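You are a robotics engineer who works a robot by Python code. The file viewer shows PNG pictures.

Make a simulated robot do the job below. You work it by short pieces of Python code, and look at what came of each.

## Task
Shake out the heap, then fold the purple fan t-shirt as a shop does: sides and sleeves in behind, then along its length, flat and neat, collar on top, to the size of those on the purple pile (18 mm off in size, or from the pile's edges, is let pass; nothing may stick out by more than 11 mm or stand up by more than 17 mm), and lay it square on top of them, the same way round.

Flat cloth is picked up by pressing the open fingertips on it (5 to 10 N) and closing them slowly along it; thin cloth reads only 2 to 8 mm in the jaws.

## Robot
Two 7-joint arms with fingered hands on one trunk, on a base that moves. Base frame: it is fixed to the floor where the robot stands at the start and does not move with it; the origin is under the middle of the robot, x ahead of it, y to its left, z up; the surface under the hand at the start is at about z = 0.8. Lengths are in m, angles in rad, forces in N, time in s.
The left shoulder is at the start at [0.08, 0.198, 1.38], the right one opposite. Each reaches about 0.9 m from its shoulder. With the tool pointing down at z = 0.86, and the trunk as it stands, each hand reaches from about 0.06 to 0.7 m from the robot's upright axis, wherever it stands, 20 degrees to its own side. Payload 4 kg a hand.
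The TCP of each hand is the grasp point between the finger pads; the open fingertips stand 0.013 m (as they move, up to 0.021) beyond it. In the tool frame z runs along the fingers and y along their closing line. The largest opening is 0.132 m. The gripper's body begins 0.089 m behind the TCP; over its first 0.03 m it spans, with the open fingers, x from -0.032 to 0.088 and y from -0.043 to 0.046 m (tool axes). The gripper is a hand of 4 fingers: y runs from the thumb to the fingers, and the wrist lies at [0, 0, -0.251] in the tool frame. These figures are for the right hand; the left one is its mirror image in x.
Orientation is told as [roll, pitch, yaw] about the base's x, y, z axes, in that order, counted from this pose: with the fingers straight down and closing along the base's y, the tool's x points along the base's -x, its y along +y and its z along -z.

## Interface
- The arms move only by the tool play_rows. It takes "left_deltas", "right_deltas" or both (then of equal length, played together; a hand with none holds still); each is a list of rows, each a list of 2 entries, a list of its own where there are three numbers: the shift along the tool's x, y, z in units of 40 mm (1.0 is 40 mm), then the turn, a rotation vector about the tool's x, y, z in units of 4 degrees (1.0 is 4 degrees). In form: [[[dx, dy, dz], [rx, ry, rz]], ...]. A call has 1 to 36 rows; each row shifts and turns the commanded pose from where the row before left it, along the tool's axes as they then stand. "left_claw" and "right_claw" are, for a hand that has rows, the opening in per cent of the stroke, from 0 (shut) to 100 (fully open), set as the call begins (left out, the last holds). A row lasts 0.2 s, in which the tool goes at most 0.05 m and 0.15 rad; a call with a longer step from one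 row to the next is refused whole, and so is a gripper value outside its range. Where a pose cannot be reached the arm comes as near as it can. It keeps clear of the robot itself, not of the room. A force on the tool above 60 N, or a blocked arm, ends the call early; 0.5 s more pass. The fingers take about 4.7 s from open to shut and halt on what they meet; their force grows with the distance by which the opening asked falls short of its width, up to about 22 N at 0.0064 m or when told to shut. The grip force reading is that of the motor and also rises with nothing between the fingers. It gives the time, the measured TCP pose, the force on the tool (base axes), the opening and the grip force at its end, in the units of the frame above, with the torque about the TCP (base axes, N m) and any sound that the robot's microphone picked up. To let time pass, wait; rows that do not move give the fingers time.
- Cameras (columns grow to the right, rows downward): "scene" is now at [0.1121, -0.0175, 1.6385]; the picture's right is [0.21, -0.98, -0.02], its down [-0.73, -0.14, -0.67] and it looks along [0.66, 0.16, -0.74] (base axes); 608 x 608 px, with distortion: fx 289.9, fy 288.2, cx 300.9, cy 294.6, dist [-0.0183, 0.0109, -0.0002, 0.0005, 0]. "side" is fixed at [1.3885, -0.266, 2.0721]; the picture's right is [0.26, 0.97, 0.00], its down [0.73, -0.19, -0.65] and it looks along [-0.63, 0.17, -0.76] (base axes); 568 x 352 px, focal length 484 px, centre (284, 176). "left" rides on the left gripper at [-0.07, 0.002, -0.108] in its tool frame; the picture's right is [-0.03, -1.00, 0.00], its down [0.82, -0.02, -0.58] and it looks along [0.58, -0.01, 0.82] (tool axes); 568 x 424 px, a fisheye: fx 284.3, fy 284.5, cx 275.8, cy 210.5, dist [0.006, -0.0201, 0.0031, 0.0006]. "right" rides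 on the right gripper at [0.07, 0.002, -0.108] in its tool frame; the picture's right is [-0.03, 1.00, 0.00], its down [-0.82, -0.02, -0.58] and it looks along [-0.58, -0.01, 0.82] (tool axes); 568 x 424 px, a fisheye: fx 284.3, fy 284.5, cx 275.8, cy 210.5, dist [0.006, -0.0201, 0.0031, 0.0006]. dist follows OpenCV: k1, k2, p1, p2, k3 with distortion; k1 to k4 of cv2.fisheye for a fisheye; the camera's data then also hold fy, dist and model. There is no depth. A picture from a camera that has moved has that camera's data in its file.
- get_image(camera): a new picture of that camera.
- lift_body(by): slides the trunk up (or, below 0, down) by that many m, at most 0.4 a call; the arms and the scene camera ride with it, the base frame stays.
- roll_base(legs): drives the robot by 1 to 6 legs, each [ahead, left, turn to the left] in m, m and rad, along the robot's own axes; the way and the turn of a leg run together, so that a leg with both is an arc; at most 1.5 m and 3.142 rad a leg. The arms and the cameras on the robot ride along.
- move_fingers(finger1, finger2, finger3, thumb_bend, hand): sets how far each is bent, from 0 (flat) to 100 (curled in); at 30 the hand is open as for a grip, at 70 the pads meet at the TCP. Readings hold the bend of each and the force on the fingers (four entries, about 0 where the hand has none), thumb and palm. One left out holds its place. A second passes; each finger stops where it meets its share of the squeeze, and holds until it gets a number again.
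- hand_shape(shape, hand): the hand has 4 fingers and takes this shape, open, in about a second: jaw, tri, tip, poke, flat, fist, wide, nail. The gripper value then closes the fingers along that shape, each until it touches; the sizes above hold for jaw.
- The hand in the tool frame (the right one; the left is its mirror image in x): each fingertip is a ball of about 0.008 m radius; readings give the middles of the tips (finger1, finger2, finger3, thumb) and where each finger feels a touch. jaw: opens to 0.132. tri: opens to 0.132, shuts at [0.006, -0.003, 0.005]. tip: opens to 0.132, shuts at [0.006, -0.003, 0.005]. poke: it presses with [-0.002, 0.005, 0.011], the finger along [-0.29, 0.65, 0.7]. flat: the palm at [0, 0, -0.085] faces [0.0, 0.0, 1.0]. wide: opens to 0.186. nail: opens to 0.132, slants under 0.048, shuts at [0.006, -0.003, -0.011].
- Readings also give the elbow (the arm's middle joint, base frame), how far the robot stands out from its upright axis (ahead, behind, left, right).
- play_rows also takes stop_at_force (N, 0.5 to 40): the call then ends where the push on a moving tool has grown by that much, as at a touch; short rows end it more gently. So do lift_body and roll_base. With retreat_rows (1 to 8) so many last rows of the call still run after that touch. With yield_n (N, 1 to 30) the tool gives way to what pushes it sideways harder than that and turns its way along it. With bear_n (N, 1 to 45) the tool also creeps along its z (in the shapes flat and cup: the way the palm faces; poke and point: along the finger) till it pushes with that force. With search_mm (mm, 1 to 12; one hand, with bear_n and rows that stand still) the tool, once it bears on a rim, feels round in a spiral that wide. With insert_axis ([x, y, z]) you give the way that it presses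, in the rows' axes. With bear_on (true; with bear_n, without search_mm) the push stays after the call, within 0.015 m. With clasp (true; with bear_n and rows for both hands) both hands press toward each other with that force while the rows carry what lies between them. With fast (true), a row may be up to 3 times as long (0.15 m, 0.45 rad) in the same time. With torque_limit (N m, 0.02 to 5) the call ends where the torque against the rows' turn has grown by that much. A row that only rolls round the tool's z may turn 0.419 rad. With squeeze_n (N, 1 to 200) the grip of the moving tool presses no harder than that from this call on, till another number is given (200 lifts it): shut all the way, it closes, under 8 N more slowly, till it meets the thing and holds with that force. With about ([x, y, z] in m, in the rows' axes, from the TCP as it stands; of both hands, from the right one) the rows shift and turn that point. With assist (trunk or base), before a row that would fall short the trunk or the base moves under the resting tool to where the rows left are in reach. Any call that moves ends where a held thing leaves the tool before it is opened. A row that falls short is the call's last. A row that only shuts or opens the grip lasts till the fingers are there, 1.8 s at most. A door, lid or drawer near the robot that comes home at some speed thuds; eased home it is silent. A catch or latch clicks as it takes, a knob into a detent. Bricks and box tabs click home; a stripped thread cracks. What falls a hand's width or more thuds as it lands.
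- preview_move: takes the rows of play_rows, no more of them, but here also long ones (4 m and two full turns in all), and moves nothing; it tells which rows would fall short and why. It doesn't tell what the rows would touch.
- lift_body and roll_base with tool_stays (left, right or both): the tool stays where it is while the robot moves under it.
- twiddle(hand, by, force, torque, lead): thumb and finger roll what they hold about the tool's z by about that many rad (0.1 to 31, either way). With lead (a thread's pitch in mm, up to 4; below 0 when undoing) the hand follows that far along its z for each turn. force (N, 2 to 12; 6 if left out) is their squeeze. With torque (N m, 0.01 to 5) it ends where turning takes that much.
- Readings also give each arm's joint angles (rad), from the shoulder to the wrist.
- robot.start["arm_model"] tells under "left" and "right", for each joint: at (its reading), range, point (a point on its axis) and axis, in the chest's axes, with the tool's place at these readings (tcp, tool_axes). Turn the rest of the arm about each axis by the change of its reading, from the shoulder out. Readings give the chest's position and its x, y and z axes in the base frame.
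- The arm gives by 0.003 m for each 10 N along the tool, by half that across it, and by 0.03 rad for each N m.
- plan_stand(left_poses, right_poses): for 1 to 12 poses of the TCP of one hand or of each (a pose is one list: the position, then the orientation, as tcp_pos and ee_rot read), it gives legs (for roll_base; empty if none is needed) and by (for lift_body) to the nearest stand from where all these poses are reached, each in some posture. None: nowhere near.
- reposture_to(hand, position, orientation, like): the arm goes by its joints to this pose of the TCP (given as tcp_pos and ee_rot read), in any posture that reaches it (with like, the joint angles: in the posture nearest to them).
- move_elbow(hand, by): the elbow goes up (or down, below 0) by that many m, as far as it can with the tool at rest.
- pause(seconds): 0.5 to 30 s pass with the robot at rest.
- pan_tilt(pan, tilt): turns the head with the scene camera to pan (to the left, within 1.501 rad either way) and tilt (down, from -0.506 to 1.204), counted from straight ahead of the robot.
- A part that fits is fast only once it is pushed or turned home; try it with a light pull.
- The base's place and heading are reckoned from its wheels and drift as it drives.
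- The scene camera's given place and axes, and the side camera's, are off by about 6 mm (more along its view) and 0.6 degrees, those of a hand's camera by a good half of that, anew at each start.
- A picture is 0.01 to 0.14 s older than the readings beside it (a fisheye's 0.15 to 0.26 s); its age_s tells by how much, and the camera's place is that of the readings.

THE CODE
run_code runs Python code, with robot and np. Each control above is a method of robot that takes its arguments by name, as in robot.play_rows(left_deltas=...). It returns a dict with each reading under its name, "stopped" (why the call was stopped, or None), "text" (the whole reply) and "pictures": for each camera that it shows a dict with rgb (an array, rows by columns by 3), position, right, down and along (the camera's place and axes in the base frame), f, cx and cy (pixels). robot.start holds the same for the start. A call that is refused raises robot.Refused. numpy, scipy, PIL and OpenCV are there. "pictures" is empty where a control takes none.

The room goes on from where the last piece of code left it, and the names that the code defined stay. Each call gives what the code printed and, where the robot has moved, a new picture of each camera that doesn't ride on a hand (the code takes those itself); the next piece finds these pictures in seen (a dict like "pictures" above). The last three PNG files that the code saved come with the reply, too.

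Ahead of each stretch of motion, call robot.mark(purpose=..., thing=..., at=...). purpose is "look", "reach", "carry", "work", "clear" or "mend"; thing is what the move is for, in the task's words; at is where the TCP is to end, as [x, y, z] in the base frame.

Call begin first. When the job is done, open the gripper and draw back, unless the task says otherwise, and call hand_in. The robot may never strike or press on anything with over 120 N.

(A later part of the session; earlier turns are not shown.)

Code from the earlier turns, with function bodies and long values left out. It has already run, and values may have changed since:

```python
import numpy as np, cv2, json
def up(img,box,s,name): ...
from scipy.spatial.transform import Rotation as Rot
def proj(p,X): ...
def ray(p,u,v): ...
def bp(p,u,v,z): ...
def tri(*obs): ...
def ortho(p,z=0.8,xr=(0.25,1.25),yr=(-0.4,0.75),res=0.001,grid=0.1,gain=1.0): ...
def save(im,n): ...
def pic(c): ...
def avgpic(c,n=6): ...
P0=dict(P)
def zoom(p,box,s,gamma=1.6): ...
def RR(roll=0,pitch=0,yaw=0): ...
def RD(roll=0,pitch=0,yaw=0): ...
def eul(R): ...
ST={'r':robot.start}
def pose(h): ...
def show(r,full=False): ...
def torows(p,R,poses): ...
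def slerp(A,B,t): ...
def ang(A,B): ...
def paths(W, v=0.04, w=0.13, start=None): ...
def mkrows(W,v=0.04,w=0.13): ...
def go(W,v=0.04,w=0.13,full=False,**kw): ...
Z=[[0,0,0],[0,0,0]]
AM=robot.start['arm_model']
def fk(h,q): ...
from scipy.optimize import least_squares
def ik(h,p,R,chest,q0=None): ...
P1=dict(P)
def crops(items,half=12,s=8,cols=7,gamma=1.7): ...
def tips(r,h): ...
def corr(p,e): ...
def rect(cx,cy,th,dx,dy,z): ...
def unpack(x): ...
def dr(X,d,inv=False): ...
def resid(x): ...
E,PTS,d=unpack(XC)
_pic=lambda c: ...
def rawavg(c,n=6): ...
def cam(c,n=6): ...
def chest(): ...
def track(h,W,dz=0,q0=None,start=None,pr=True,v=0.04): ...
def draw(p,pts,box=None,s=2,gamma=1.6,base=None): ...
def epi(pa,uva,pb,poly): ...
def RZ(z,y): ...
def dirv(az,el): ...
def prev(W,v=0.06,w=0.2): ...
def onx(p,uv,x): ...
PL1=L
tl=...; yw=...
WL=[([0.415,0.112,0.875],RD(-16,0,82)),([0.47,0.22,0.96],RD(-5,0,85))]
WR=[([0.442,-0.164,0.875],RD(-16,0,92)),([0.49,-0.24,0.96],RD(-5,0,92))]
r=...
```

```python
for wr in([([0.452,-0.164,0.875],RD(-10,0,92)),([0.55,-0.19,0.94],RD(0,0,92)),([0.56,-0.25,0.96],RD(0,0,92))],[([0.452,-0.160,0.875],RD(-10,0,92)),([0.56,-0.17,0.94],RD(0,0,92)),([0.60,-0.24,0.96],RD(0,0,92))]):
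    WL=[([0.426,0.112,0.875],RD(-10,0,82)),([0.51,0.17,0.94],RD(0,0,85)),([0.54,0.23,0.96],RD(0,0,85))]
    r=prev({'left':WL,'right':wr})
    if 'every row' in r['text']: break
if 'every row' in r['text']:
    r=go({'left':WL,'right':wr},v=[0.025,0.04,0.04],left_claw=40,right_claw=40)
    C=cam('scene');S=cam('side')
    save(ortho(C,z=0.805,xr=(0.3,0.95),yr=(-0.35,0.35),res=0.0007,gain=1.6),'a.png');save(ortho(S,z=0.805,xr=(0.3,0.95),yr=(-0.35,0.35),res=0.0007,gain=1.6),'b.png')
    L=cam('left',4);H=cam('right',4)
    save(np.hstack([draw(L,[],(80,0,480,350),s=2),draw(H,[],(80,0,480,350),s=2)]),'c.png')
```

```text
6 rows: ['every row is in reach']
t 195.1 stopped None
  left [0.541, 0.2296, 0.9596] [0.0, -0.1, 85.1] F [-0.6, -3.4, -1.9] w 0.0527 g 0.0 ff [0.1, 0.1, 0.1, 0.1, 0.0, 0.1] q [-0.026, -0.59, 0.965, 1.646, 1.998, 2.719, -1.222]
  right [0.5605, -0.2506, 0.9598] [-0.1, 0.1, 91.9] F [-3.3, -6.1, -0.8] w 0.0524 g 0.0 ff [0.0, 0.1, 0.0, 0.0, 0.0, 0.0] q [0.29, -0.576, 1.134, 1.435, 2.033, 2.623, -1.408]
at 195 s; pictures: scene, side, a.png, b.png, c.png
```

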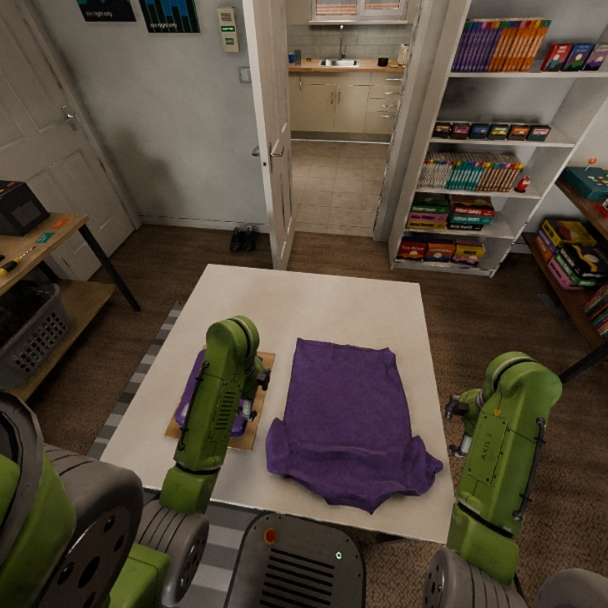

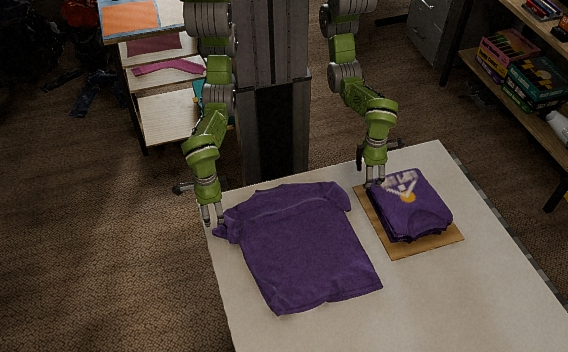

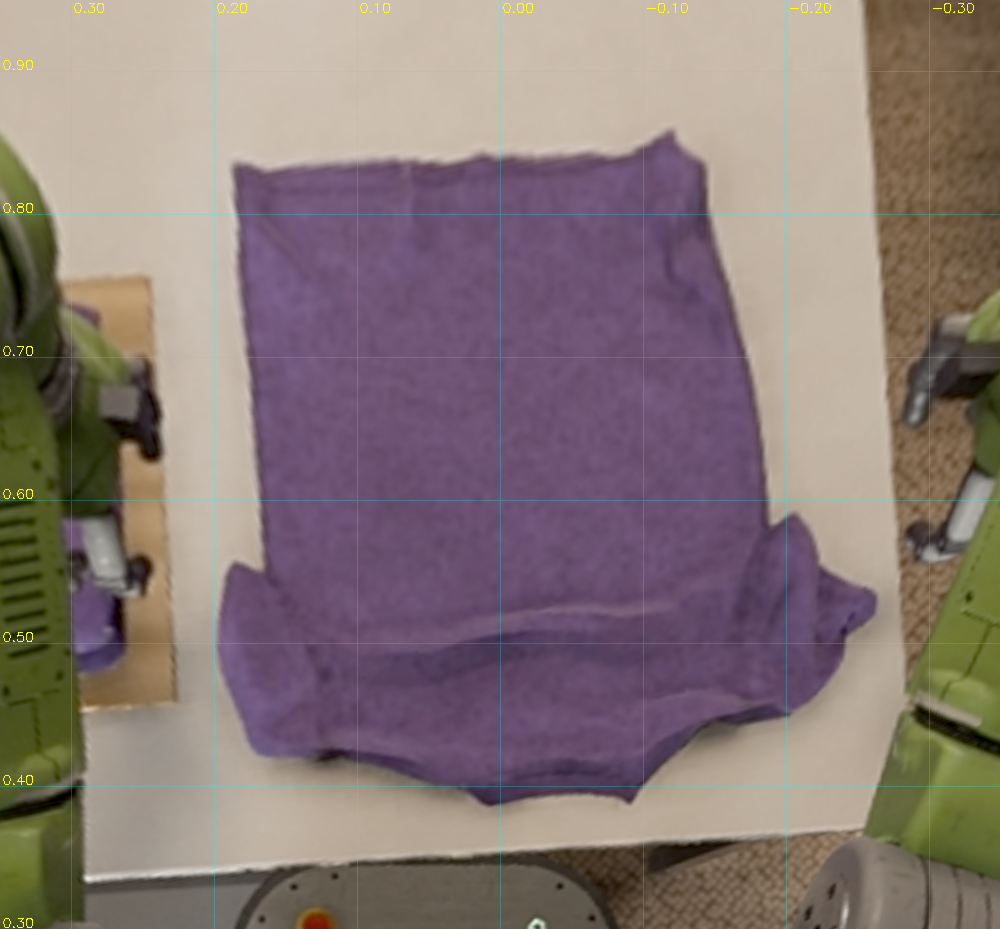

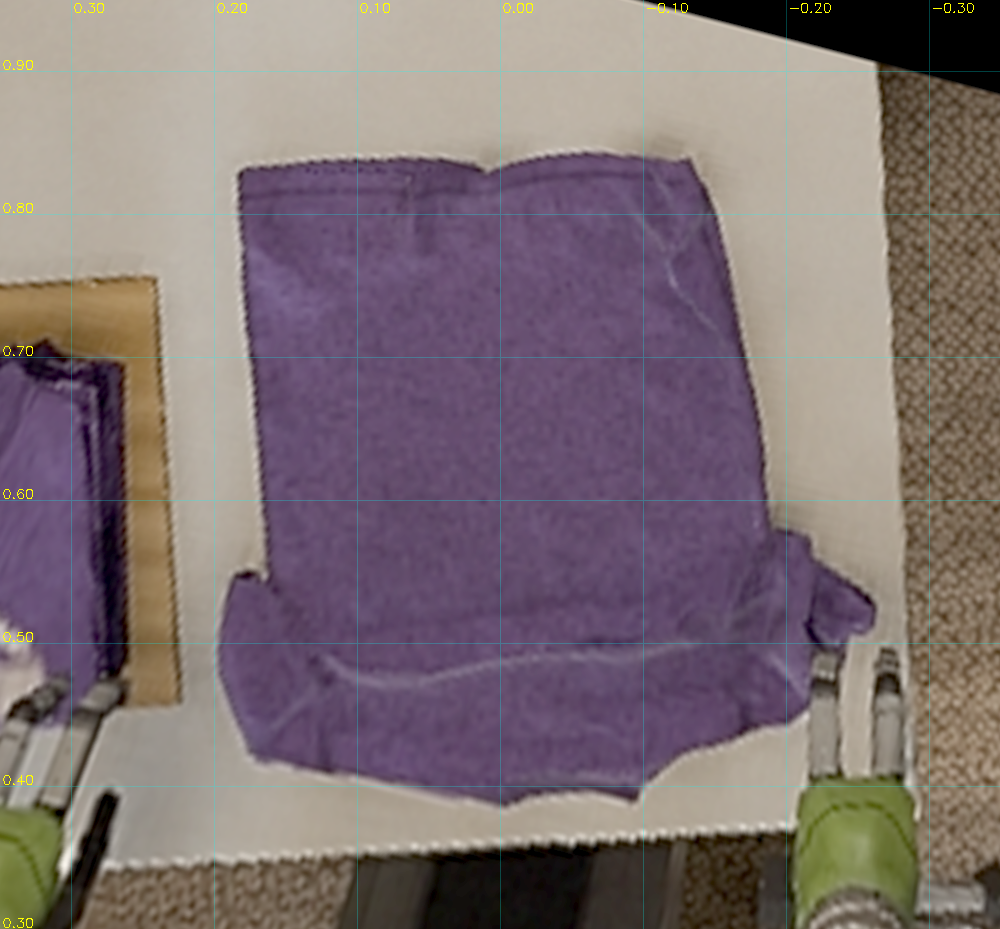

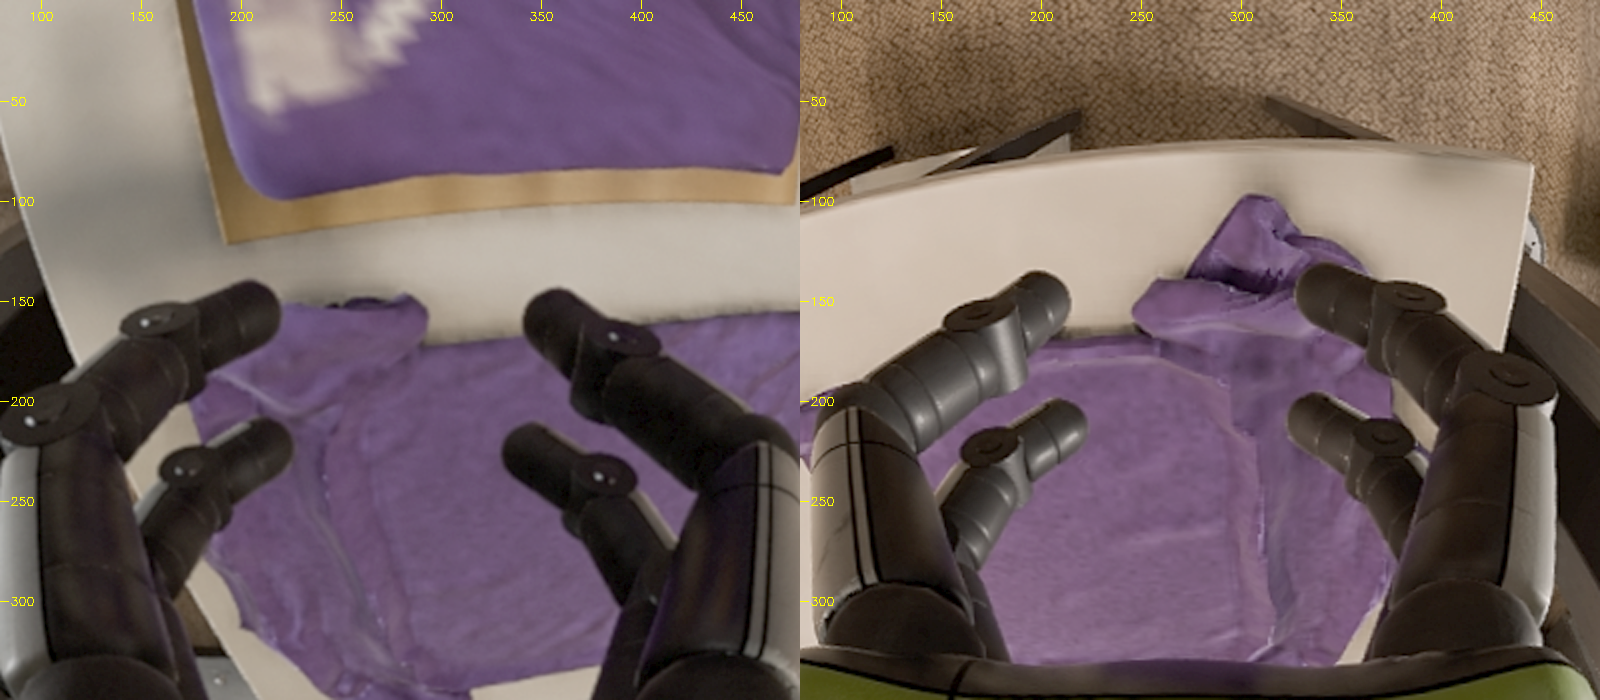

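```python
L=cam('left',10);H=cam('right',10);C=cam('scene',10);S=cam('side',10)
PL2=L
save(np.hstack([zoom(L,(160,130,320,250),5,1.7),zoom(H,(230,85,390,205),5,1.6)]),'a.png')
save(np.hstack([zoom(C,(255,405,315,490),6,1.8),zoom(C,(395,420,455,505),6,1.8),zoom(S,(310,165,370,250),6,1.8),zoom(S,(203,190,263,275),6,1.8)]),'b.png')
save(np.hstack([zoom(C,(360,330,420,390),9,1.8),zoom(S,(250,270,310,330),9,1.8)]),'c.png')
```

```text
at 195 s; pictures: a.png, b.png, c.png
```

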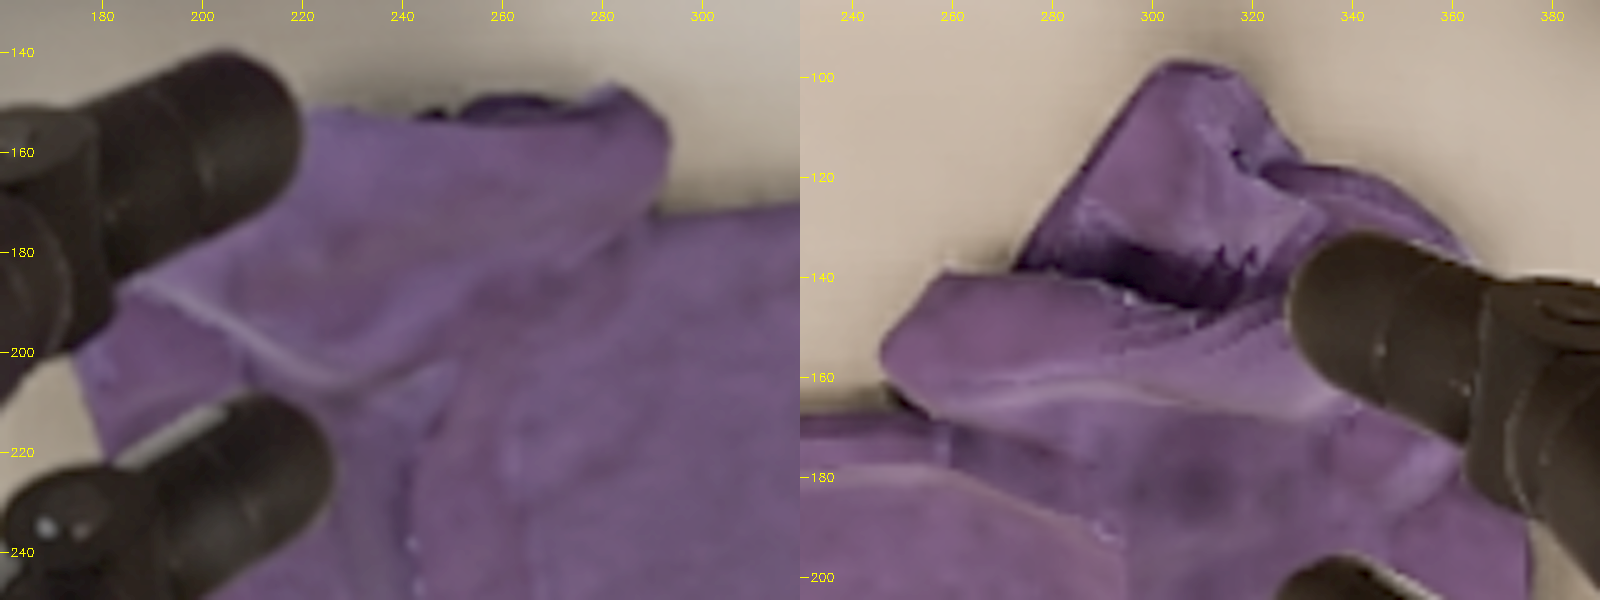

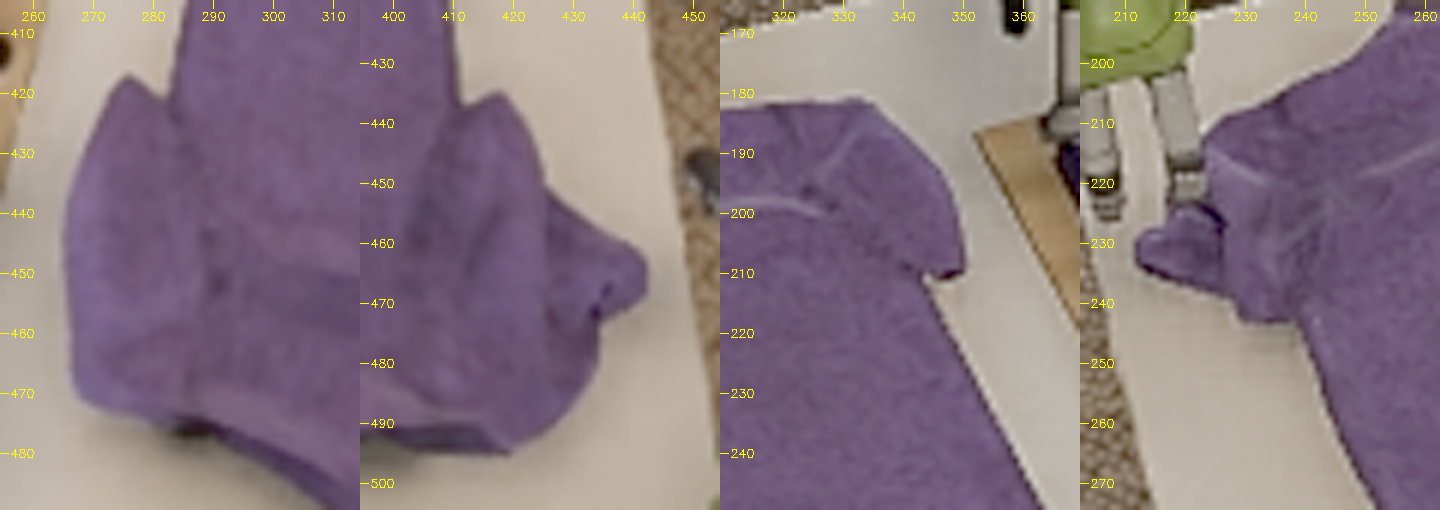

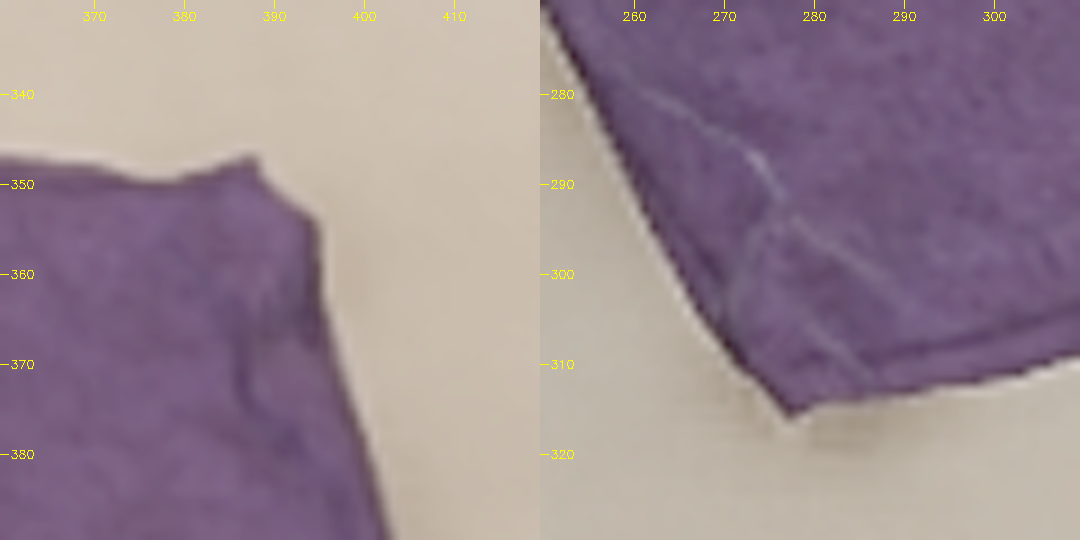

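```python
# unobstructed scene view of the pile taken earlier is not kept, so use left-hand, right-hand and side views
def sun(p,box):
    x0,y0,x1,y1=box; a=p['rgb'][y0:y1,x0:x1].astype(float); m=np.clip((a[...,0]-a[...,2])-30,0,40)*(a[...,1]-a[...,2]>25)
    vv,uu=np.mgrid[y0:y1,x0:x1]; return (m*uu).sum()/m.sum(),(m*vv).sum()/m.sum()
L1c=corr(P1['left'],E['left']);R0c=corr(P0['right'],E['right']);R1c=corr(P1['right'],E['right']);S0=corr(P0['side'],E['side'])
ob=[(PL1,*sun(PL1,(110,50,185,125))),(L1c,*sun(L1c,(115,15,180,80))),(R1c,*sun(R1c,(538,145,562,182))),(S0,*sun(S0,(396,188,420,206)))]
print([o[1:] for o in ob]); Xs,e=tri(*ob); print(Xs,e)
zt=Xs[2]
kw=dict(z=zt,xr=(0.42,0.78),yr=(0.21,0.51),res=0.0005,grid=0.05,gain=1.5)
save(np.hstack([ortho(PL1,**kw),ortho(L1c,**kw),ortho(S,**kw)]),'a.png')
save(np.hstack([ortho(PL2,**kw),ortho(R0c,**kw),ortho(R1c,**kw)]),'b.png')
```

```text
[(np.float64(147.8730239853374), np.float64(84.73624940521297)), (np.float64(146.86221200967933), np.float64(45.826178904772554)), (np.float64(551.5454242558862), np.float64(164.6326077298978)), (np.float64(407.8102600140548), np.float64(196.7587256968845))]
[0.5826 0.3607 0.8608] [0.0017550567690141213, 0.0022328323948392604, 0.0011202794777953487, 0.0004937726156255703]
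at 195 s; pictures: a.png, b.png
```

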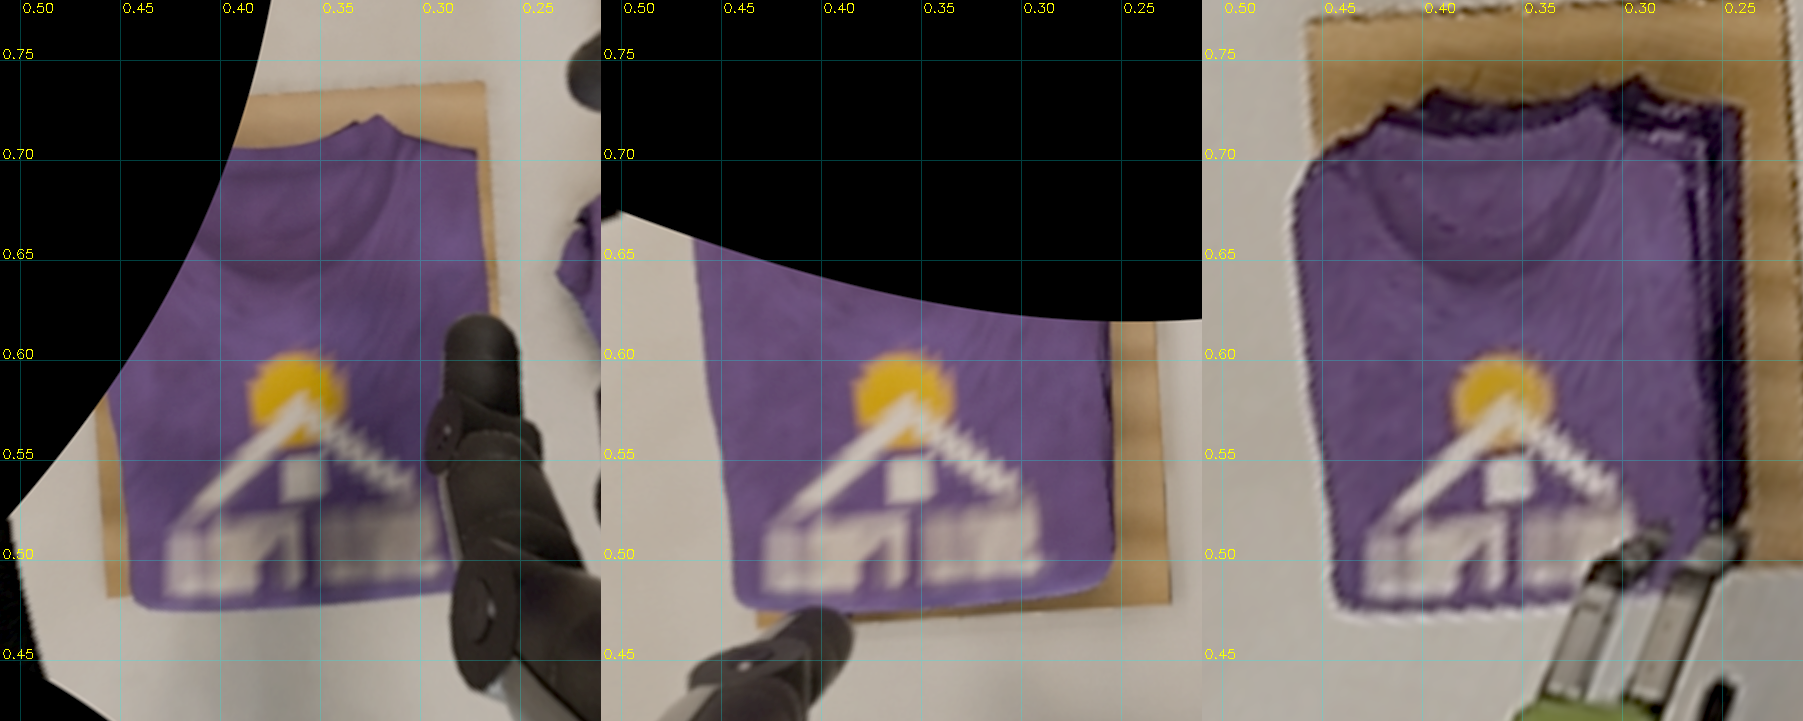

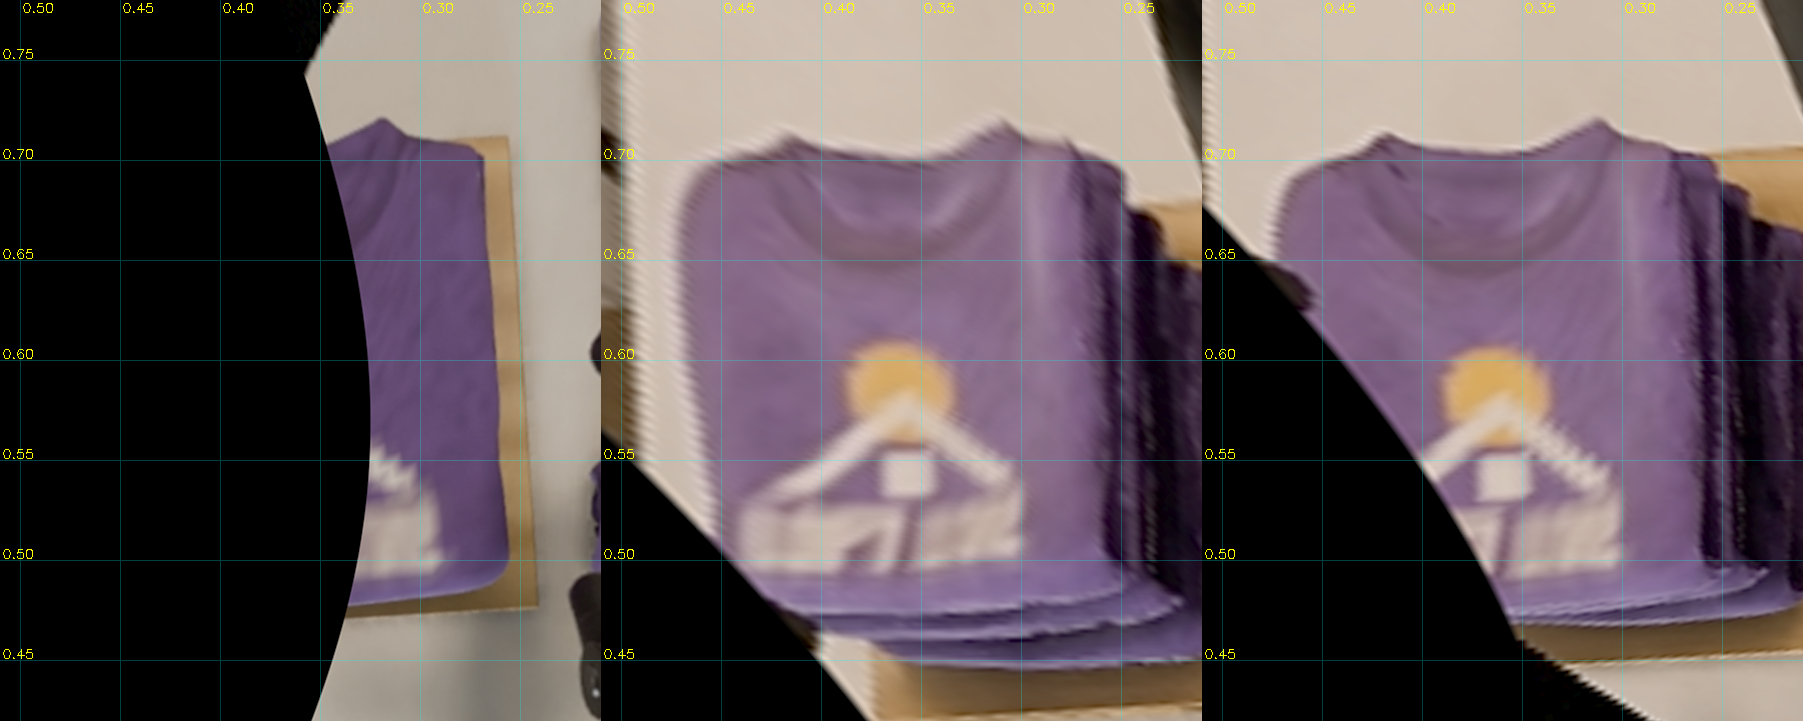

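```python
RL=RD(0,0,180-8);RRt=RD(0,0,20)
GL=np.array([0.444,0.068,0.832]);GR=np.array([0.452,-0.118,0.832])
WL=[([0.49,0.12,0.91],RD(0,0,140)),(GL+[0,0,0.02],RL),(GL,RL)];WR=[([0.53,-0.16,0.91],RD(0,0,50)),(GR+[0,0,0.02],RRt),(GR,RRt)]
r=prev({'left':WL+[(GL+[-0.02,0,-0.012],RL)],'right':WR+[(GR+[-0.02,0,-0.012],RRt)]})
if 'every row' in r['text']:
    robot.mark(purpose="work",thing="purple fan t-shirt: smooth the upper back flat",at=[0.425,0.07,0.818])
    r=go({'left':WL,'right':WR},v=[0.04,0.03,0.015],w=0.145,left_claw=50,right_claw=50)
    pl,Rl=pose('left');pr,Rr=pose('right')
    dl=np.array([-0.020,0.001,0]);dr_=np.array([-0.020,-0.005,0])
    rl=[Z]*5+torows(pl,Rl,[(pl+dl*k/5,Rl) for k in range(1,6)]); rr=[Z]*5+torows(pr,Rr,[(pr+dr_*k/5,Rr) for k in range(1,6)])
    r=show(robot.play_rows(left_deltas=rl,right_deltas=rr,bear_n=3))
    S=cam('side',3)
    save(ortho(S,z=0.805,xr=(0.3,0.95),yr=(-0.35,0.35),res=0.0007,gain=1.6),'b.png')
    save(np.hstack([draw(cam('left',2),[],s=1.4),draw(cam('right',2),[],s=1.4)]),'c.png')
```

```text
10 rows: ['every row is in reach']
t 198.7 stopped None
  left [0.4434, 0.0686, 0.8326] [0.2, 0.3, 171.9] F [-0.4, -4.5, -1.8] w 0.0655 g 0.0 ff [0.0, 0.0, 0.0, 0.1, 0.0, 0.1] q [-0.719, -0.253, 0.005, 2.054, 2.356, 2.239, 1.344]
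  right [0.451, -0.1179, 0.8328] [0.2, 0.0, 20.0] F [-0.5, -1.7, -0.3] w 0.0655 g 0.1 ff [0.0, 0.0, 0.1, 0.0, 0.0, 0.0] q [-0.185, -0.613, 0.368, 1.984, 2.367, 2.168, 0.653]
t 201.2 stopped None
  left [0.4237, 0.0693, 0.8168] [0.2, 0.3, 171.9] F [1.3, -4.9, 0.6] w 0.0655 g 0.2 ff [0.0, 0.0, 0.0, 0.0, 0.0, 0.0] q [-0.771, -0.288, -0.024, 2.059, 2.416, 2.14, 1.456]
  right [0.4311, -0.1227, 0.821] [0.2, 0.0, 20.0] F [-0.7, -2.9, 0.3] w 0.0655 g 0.0 ff [0.1, 0.0, 0.0, 0.1, 0.0, 0.0] q [-0.178, -0.656, 0.326, 2.014, 2.419, 2.079, 0.698]
at 201 s; pictures: scene, side, b.png, c.png
```

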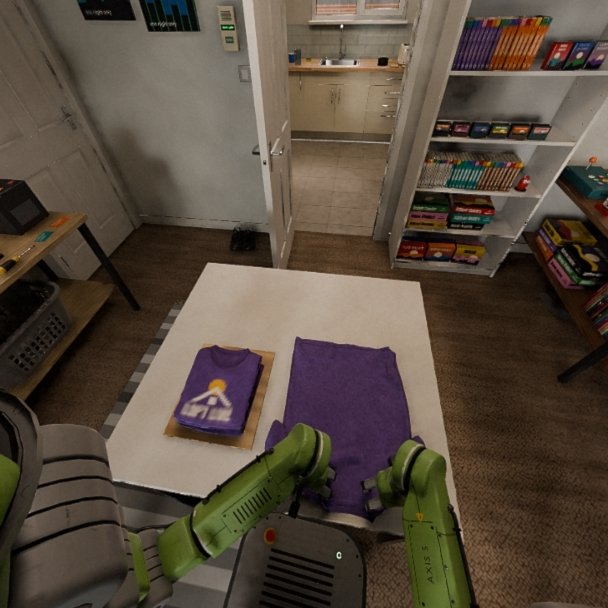

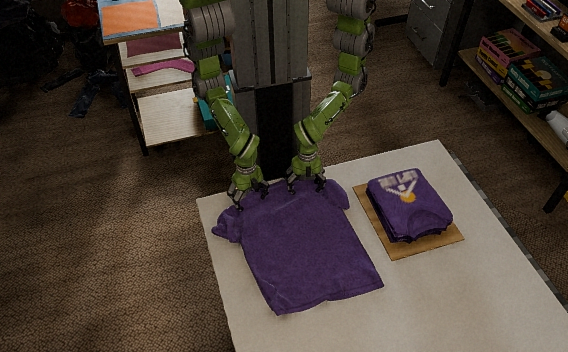

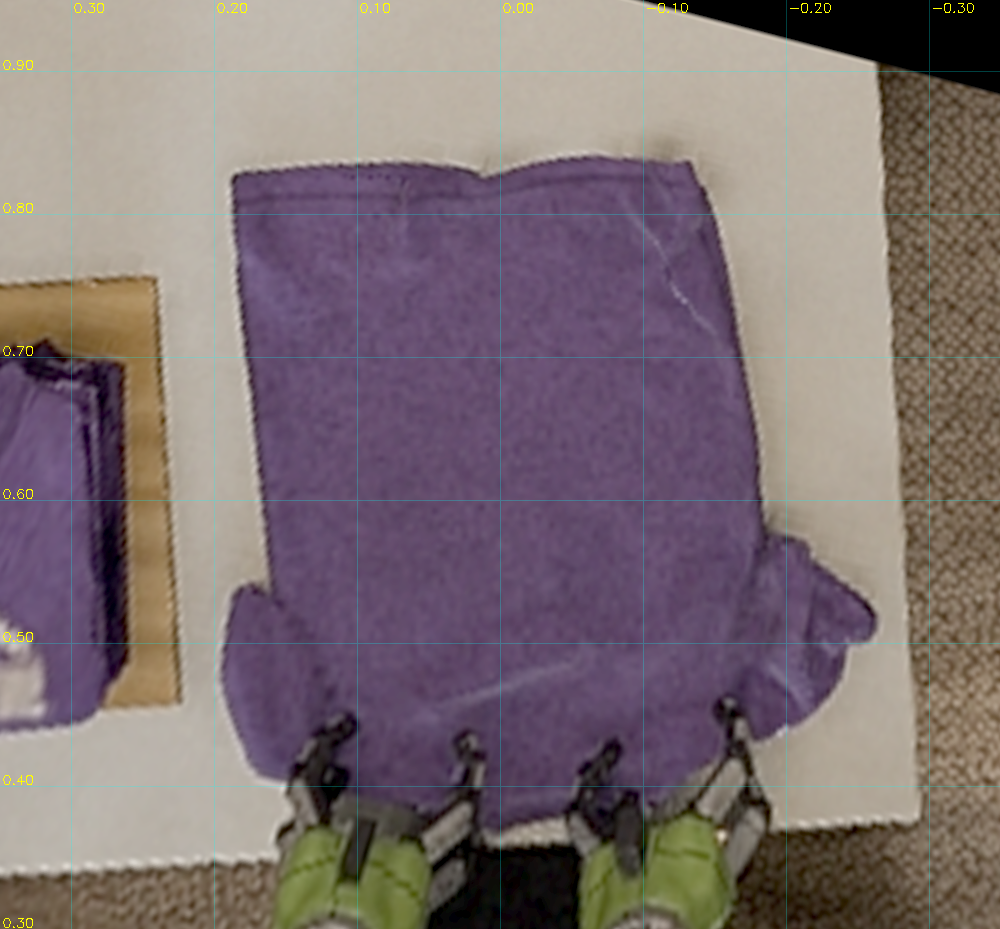

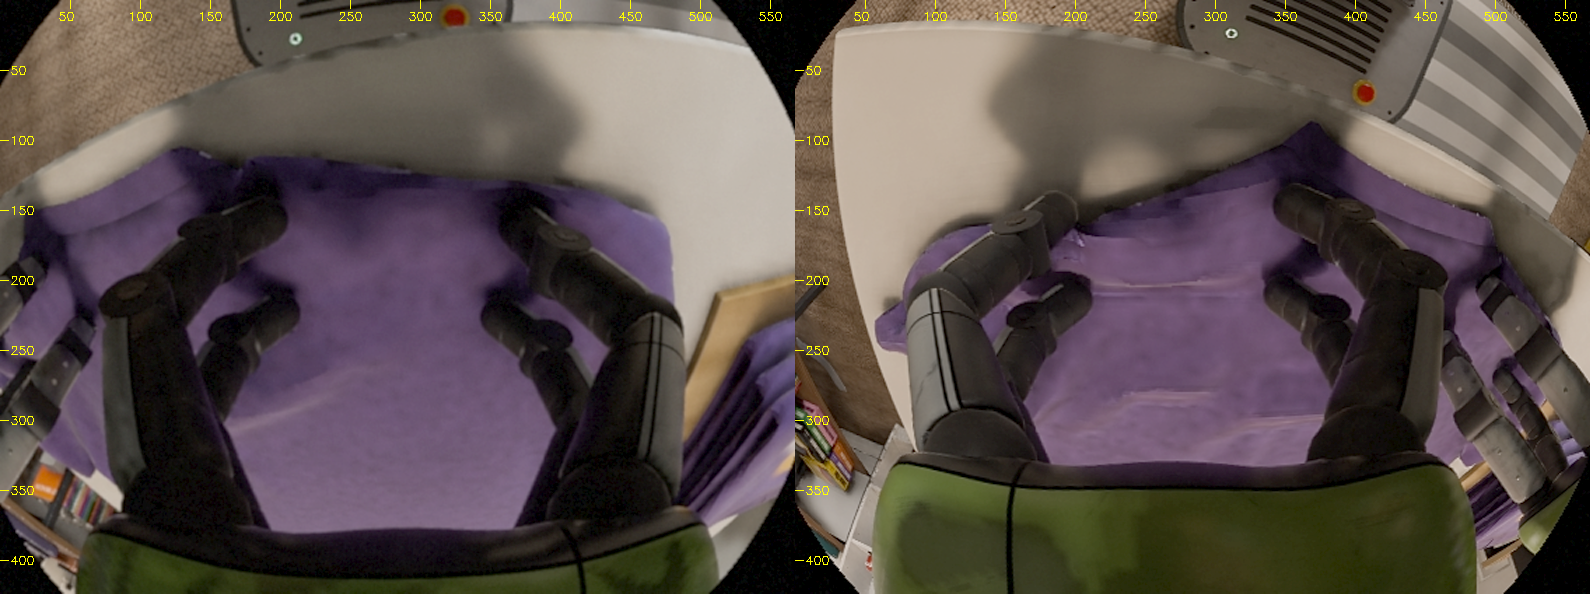

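```python
CA0=np.array(robot.start['chest axes']).T
def chest_at(b,dz):
    Q=Rot.from_rotvec([0,0,b[2]]).as_matrix(); return np.array([b[0],b[1],0])+Q@np.array([0.001,-0.029,1.385+dz]),Q@CA0
def ik2(h,p,R,cp,CA,q0):
    m=AM[h]; rg=np.array(m['range']); q0=np.clip(np.array(q0,float),rg[:,0]+1e-3,rg[:,1]-1e-3)
    pc=CA.T@(np.array(p)-cp); Rc=CA.T@R
    def f(q):
        a,B,_=fk(h,q); return np.r_[a-pc,0.2*Rot.from_matrix(B.T@Rc).as_rotvec(),1e-3*(q-q0)]
    s=least_squares(f,q0,bounds=(rg[:,0],rg[:,1]),max_nfev=40)
    a,B,pts=fk(h,s.x); P_=np.vstack([pts[1:6],a])@CA.T+cp
    return s.x,np.linalg.norm(s.fun[:6]),P_
def chain(P_): return np.vstack([P_[i]+np.linspace(0,1,12)[:,None]*(P_[i+1]-P_[i]) for i in range(len(P_)-1)])
def sim(b,dz,PL_,PR_,ql=None,qr=None,pr=False):
    cp,CA=chest_at(b,dz); ql=ql or ST['r']['left_joint angles']; qr=qr or ST['r']['right_joint angles']; we=0;wd=9;out=[]
    for (pl,Rl),(pr_,Rr) in zip(PL_,PR_):
        ql,el,A=ik2('left',pl,Rl,cp,CA,ql); qr,er,B=ik2('right',pr_,Rr,cp,CA,qr)
        d=np.linalg.norm(chain(A)[:,None]-chain(B)[None],axis=2).min(); we=max(we,el,er); wd=min(wd,d)
        if pr: print('   L',ql.round(2),round(el,3),'R',qr.round(2),round(er,3),'d',round(d,3))
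    return round(we,4),round(wd,3)
def tilt(R,vec):  # lean the tool so that its z points further along the horizontal vec (length = degrees)
    v=np.array([vec[0],vec[1],0.]); a=np.linalg.norm(v)
    if a<1e-9: return R
    ax=np.cross([0,0,-1.],v/a); return Rot.from_rotvec(ax*np.radians(a)).as_matrix()@R
PLs=[([0.81,-0.135,0.816],RD(0,0,186)),([0.805,-0.08,0.875],RD(0,0,186)),([0.80,-0.015,0.83],RD(0,0,186))]
PRs=[([0.515,-0.25,0.816],RD(0,0,6)),([0.49,-0.125,0.95],tilt(RD(0,0,6),[0,8])),([0.475,0.03,0.83],tilt(RD(0,0,6),[0,12]))]
for b in[(0.26,0.07,-0.26),(0.26,0.10,-0.2),(0.27,0.09,0),(0.24,0.10,-0.35),(0.28,0.14,-0.2),(0.22,0.10,-0.45)]:
    for dz in(-0.05,-0.12):
        print(b,dz,sim(b,dz,PLs,PRs))
sim((0.26,0.10,-0.2),-0.12,PLs,PRs,pr=True)
```

```text
(0.26, 0.07, -0.26) -0.05 (np.float64(0.0), np.float64(0.169))
(0.26, 0.07, -0.26) -0.12 (np.float64(0.0315), np.float64(0.161))
(0.26, 0.1, -0.2) -0.05 (np.float64(0.0048), np.float64(0.189))
(0.26, 0.1, -0.2) -0.12 (np.float64(0.0378), np.float64(0.177))
(0.27, 0.09, 0) -0.05 (np.float64(0.0212), np.float64(0.188))
(0.27, 0.09, 0) -0.12 (np.float64(0.0431), np.float64(0.18))
(0.24, 0.1, -0.35) -0.05 (np.float64(0.0001), np.float64(0.178))
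(0.24, 0.1, -0.35) -0.12 (np.float64(0.0187), np.float64(0.169))
(0.28, 0.14, -0.2) -0.05 (np.float64(0.0332), np.float64(0.263))
(0.28, 0.14, -0.2) -0.12 (np.float64(0.0446), np.float64(0.201))
(0.22, 0.1, -0.45) -0.05 (np.float64(0.0), np.float64(0.169))
(0.22, 0.1, -0.45) -0.12 (np.float64(0.0178), np.float64(0.16))
   L [-0.56  1.   -0.15  0.77  2.49  1.98  1.79] 0.0 R [ 0.38 -0.77  1.03  1.69  2.13  2.53 -0.12] 0.0 d 0.287
   L [-0.5   0.68  0.22  1.03  2.17  2.49  1.4 ] 0.0 R [ 0.04 -1.15  1.23  2.1   2.    2.86  0.02] 0.038 d 0.248
   L [-0.41  0.47  0.26  1.19  2.18  2.48  1.32] 0.0 R [-0.66 -0.77  0.7   2.11  2.35  2.51  1.01] 0.0 d 0.177
at 201 s; pictures: none, as the robot has not moved
```

```python
for b in[(0.26,0.07,-0.26),(0.25,0.08,-0.33),(0.24,0.08,-0.4),(0.27,0.07,-0.2),(0.22,0.08,-0.45)]:
    print(b,[sim(b,dz,PLs,PRs) for dz in(0,-0.04)])
PL2s=[([0.80,0.17,0.816],RD(0,0,186)),([0.805,0.11,0.875],RD(0,0,186)),([0.81,0.04,0.83],RD(0,0,186))]
PR2s=[([0.48,0.18,0.816],tilt(RD(0,0,6),[0,0])),([0.485,0.08,0.92],tilt(RD(0,0,6),[0,0])),([0.495,-0.04,0.83],RD(0,0,6))]
for b in[(0.24,0.25,-0.33),(0.22,0.25,-0.45),(0.20,0.22,-0.45),(0.22,0.2,-0.33),(0.2,0.28,-0.6)]:
    print(b,[sim(b,dz,PL2s,PR2s) for dz in(0,-0.04)])
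print('swap: left near, right far')
PL3=[(a,RD(0,0,186)) for a,_ in PR2s];PR3=[(a,RD(0,0,6)) for a,_ in PL2s]
for b in[(0.25,0.05,0.0),(0.22,0.05,0.3),(0.13,-0.05,0.4),(0.2,0.04,0.5)]:
    print(b,[sim(b,dz,PL3,PR3) for dz in(0,-0.04)])
```

```text
(0.26, 0.07, -0.26) [(np.float64(0.0003), np.float64(0.177)), (np.float64(0.0), np.float64(0.171))]
(0.25, 0.08, -0.33) [(np.float64(0.0002), np.float64(0.178)), (np.float64(0.0), np.float64(0.172))]
(0.24, 0.08, -0.4) [(np.float64(0.0001), np.float64(0.172)), (np.float64(0.0), np.float64(0.166))]
(0.27, 0.07, -0.2) [(np.float64(0.0375), np.float64(0.265)), (np.float64(0.0001), np.float64(0.175))]
(0.22, 0.08, -0.45) [(np.float64(0.0001), np.float64(0.166)), (np.float64(0.0), np.float64(0.159))]
(0.24, 0.25, -0.33) [(np.float64(0.0001), np.float64(0.152)), (np.float64(0.0), np.float64(0.151))]
(0.22, 0.25, -0.45) [(np.float64(0.0), np.float64(0.142)), (np.float64(0.0), np.float64(0.141))]
(0.2, 0.22, -0.45) [(np.float64(0.0), np.float64(0.121)), (np.float64(0.0), np.float64(0.119))]
(0.22, 0.2, -0.33) [(np.float64(0.0), np.float64(0.12)), (np.float64(0.0), np.float64(0.119))]
(0.2, 0.28, -0.6) [(np.float64(0.0), np.float64(0.144)), (np.float64(0.0), np.float64(0.143))]
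swap: left near, right far
(0.25, 0.05, 0.0) [(np.float64(0.0012), np.float64(0.063)), (np.float64(0.0001), np.float64(0.042))]
(0.22, 0.05, 0.3) [(np.float64(0.0), np.float64(0.035)), (np.float64(0.0), np.float64(0.026))]
(0.13, -0.05, 0.4) [(np.float64(0.0442), np.float64(0.146)), (np.float64(0.032), np.float64(0.149))]
(0.2, 0.04, 0.5) [(np.float64(0.0), np.float64(0.024)), (np.float64(0.0), np.float64(0.015))]
at 201 s; pictures: none, as the robot has not moved
```

```python
WL=[([0.425,0.07,0.87],RD(0,0,175)),([0.70,0.08,0.94],RD(0,0,206))];WR=[([0.433,-0.122,0.87],RD(0,0,20)),([0.515,-0.145,0.93],RD(0,0,26))]
r=prev({'left':WL,'right':WR})
if 'every row' in r['text']:
    robot.mark(purpose="reach",thing="purple fan t-shirt: right sleeve and right hem corner",at=[0.50,-0.24,0.93])
    r=go({'left':WL,'right':WR},v=[0.025,0.045],left_claw=36,right_claw=36)
    r=show(robot.roll_base(legs=[[0.069,0.031,-0.358]])); print(r['robot x, y, heading'])
    C=cam('scene');S=cam('side');L=cam('left',4);H=cam('right',4)
    save(ortho(C,z=0.805,xr=(0.3,0.95),yr=(-0.35,0.35),res=0.0007,gain=1.6),'a.png');save(ortho(S,z=0.805,xr=(0.3,0.95),yr=(-0.35,0.35),res=0.0007,gain=1.6),'b.png')
    save(np.hstack([draw(L,[],(80,0,480,350),s=2),draw(H,[],(80,0,480,350),s=2)]),'c.png')
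```

```text
6 rows: ['every row is in reach']
t 204.3 stopped None
  left [0.7012, 0.0801, 0.936] [-0.4, -0.1, -154.1] F [-2.0, -2.6, -2.6] w 0.047 g 0.0 ff [0.0, 0.0, 0.0, 0.0, 0.0, 0.1] q [-0.339, 0.417, 0.108, 1.45, 2.1, 2.594, 1.304]
  right [0.5163, -0.1446, 0.9296] [-0.1, 0.1, 26.2] F [-1.0, -1.6, 1.0] w 0.0459 g 0.1 ff [0.1, 0.0, 0.0, 0.1, 0.1, 0.0] q [-0.054, -0.625, 0.84, 1.794, 1.972, 2.693, 0.021]
t 206.4 stopped None
  left [0.7457, -0.0892, 0.9361] [-0.4, -0.1, -174.6] F [-2.7, -4.0, -2.3] w 0.047 g 0.1 ff [0.0, 0.0, 0.1, 0.0, 0.0, 0.0] q [-0.351, 0.405, 0.117, 1.463, 2.08, 2.611, 1.299]
  right [0.4941, -0.2349, 0.9297] [0.0, 0.1, 5.7] F [-1.5, -0.7, -0.1] w 0.0459 g 0.1 ff [0.1, 0.1, 0.0, 0.1, 0.0, 0.0] q [-0.038, -0.639, 0.836, 1.813, 1.983, 2.684, 0.014]
[0.2432, 0.0816, -0.349]
at 206 s; pictures: scene, side, a.png, b.png, c.png
```

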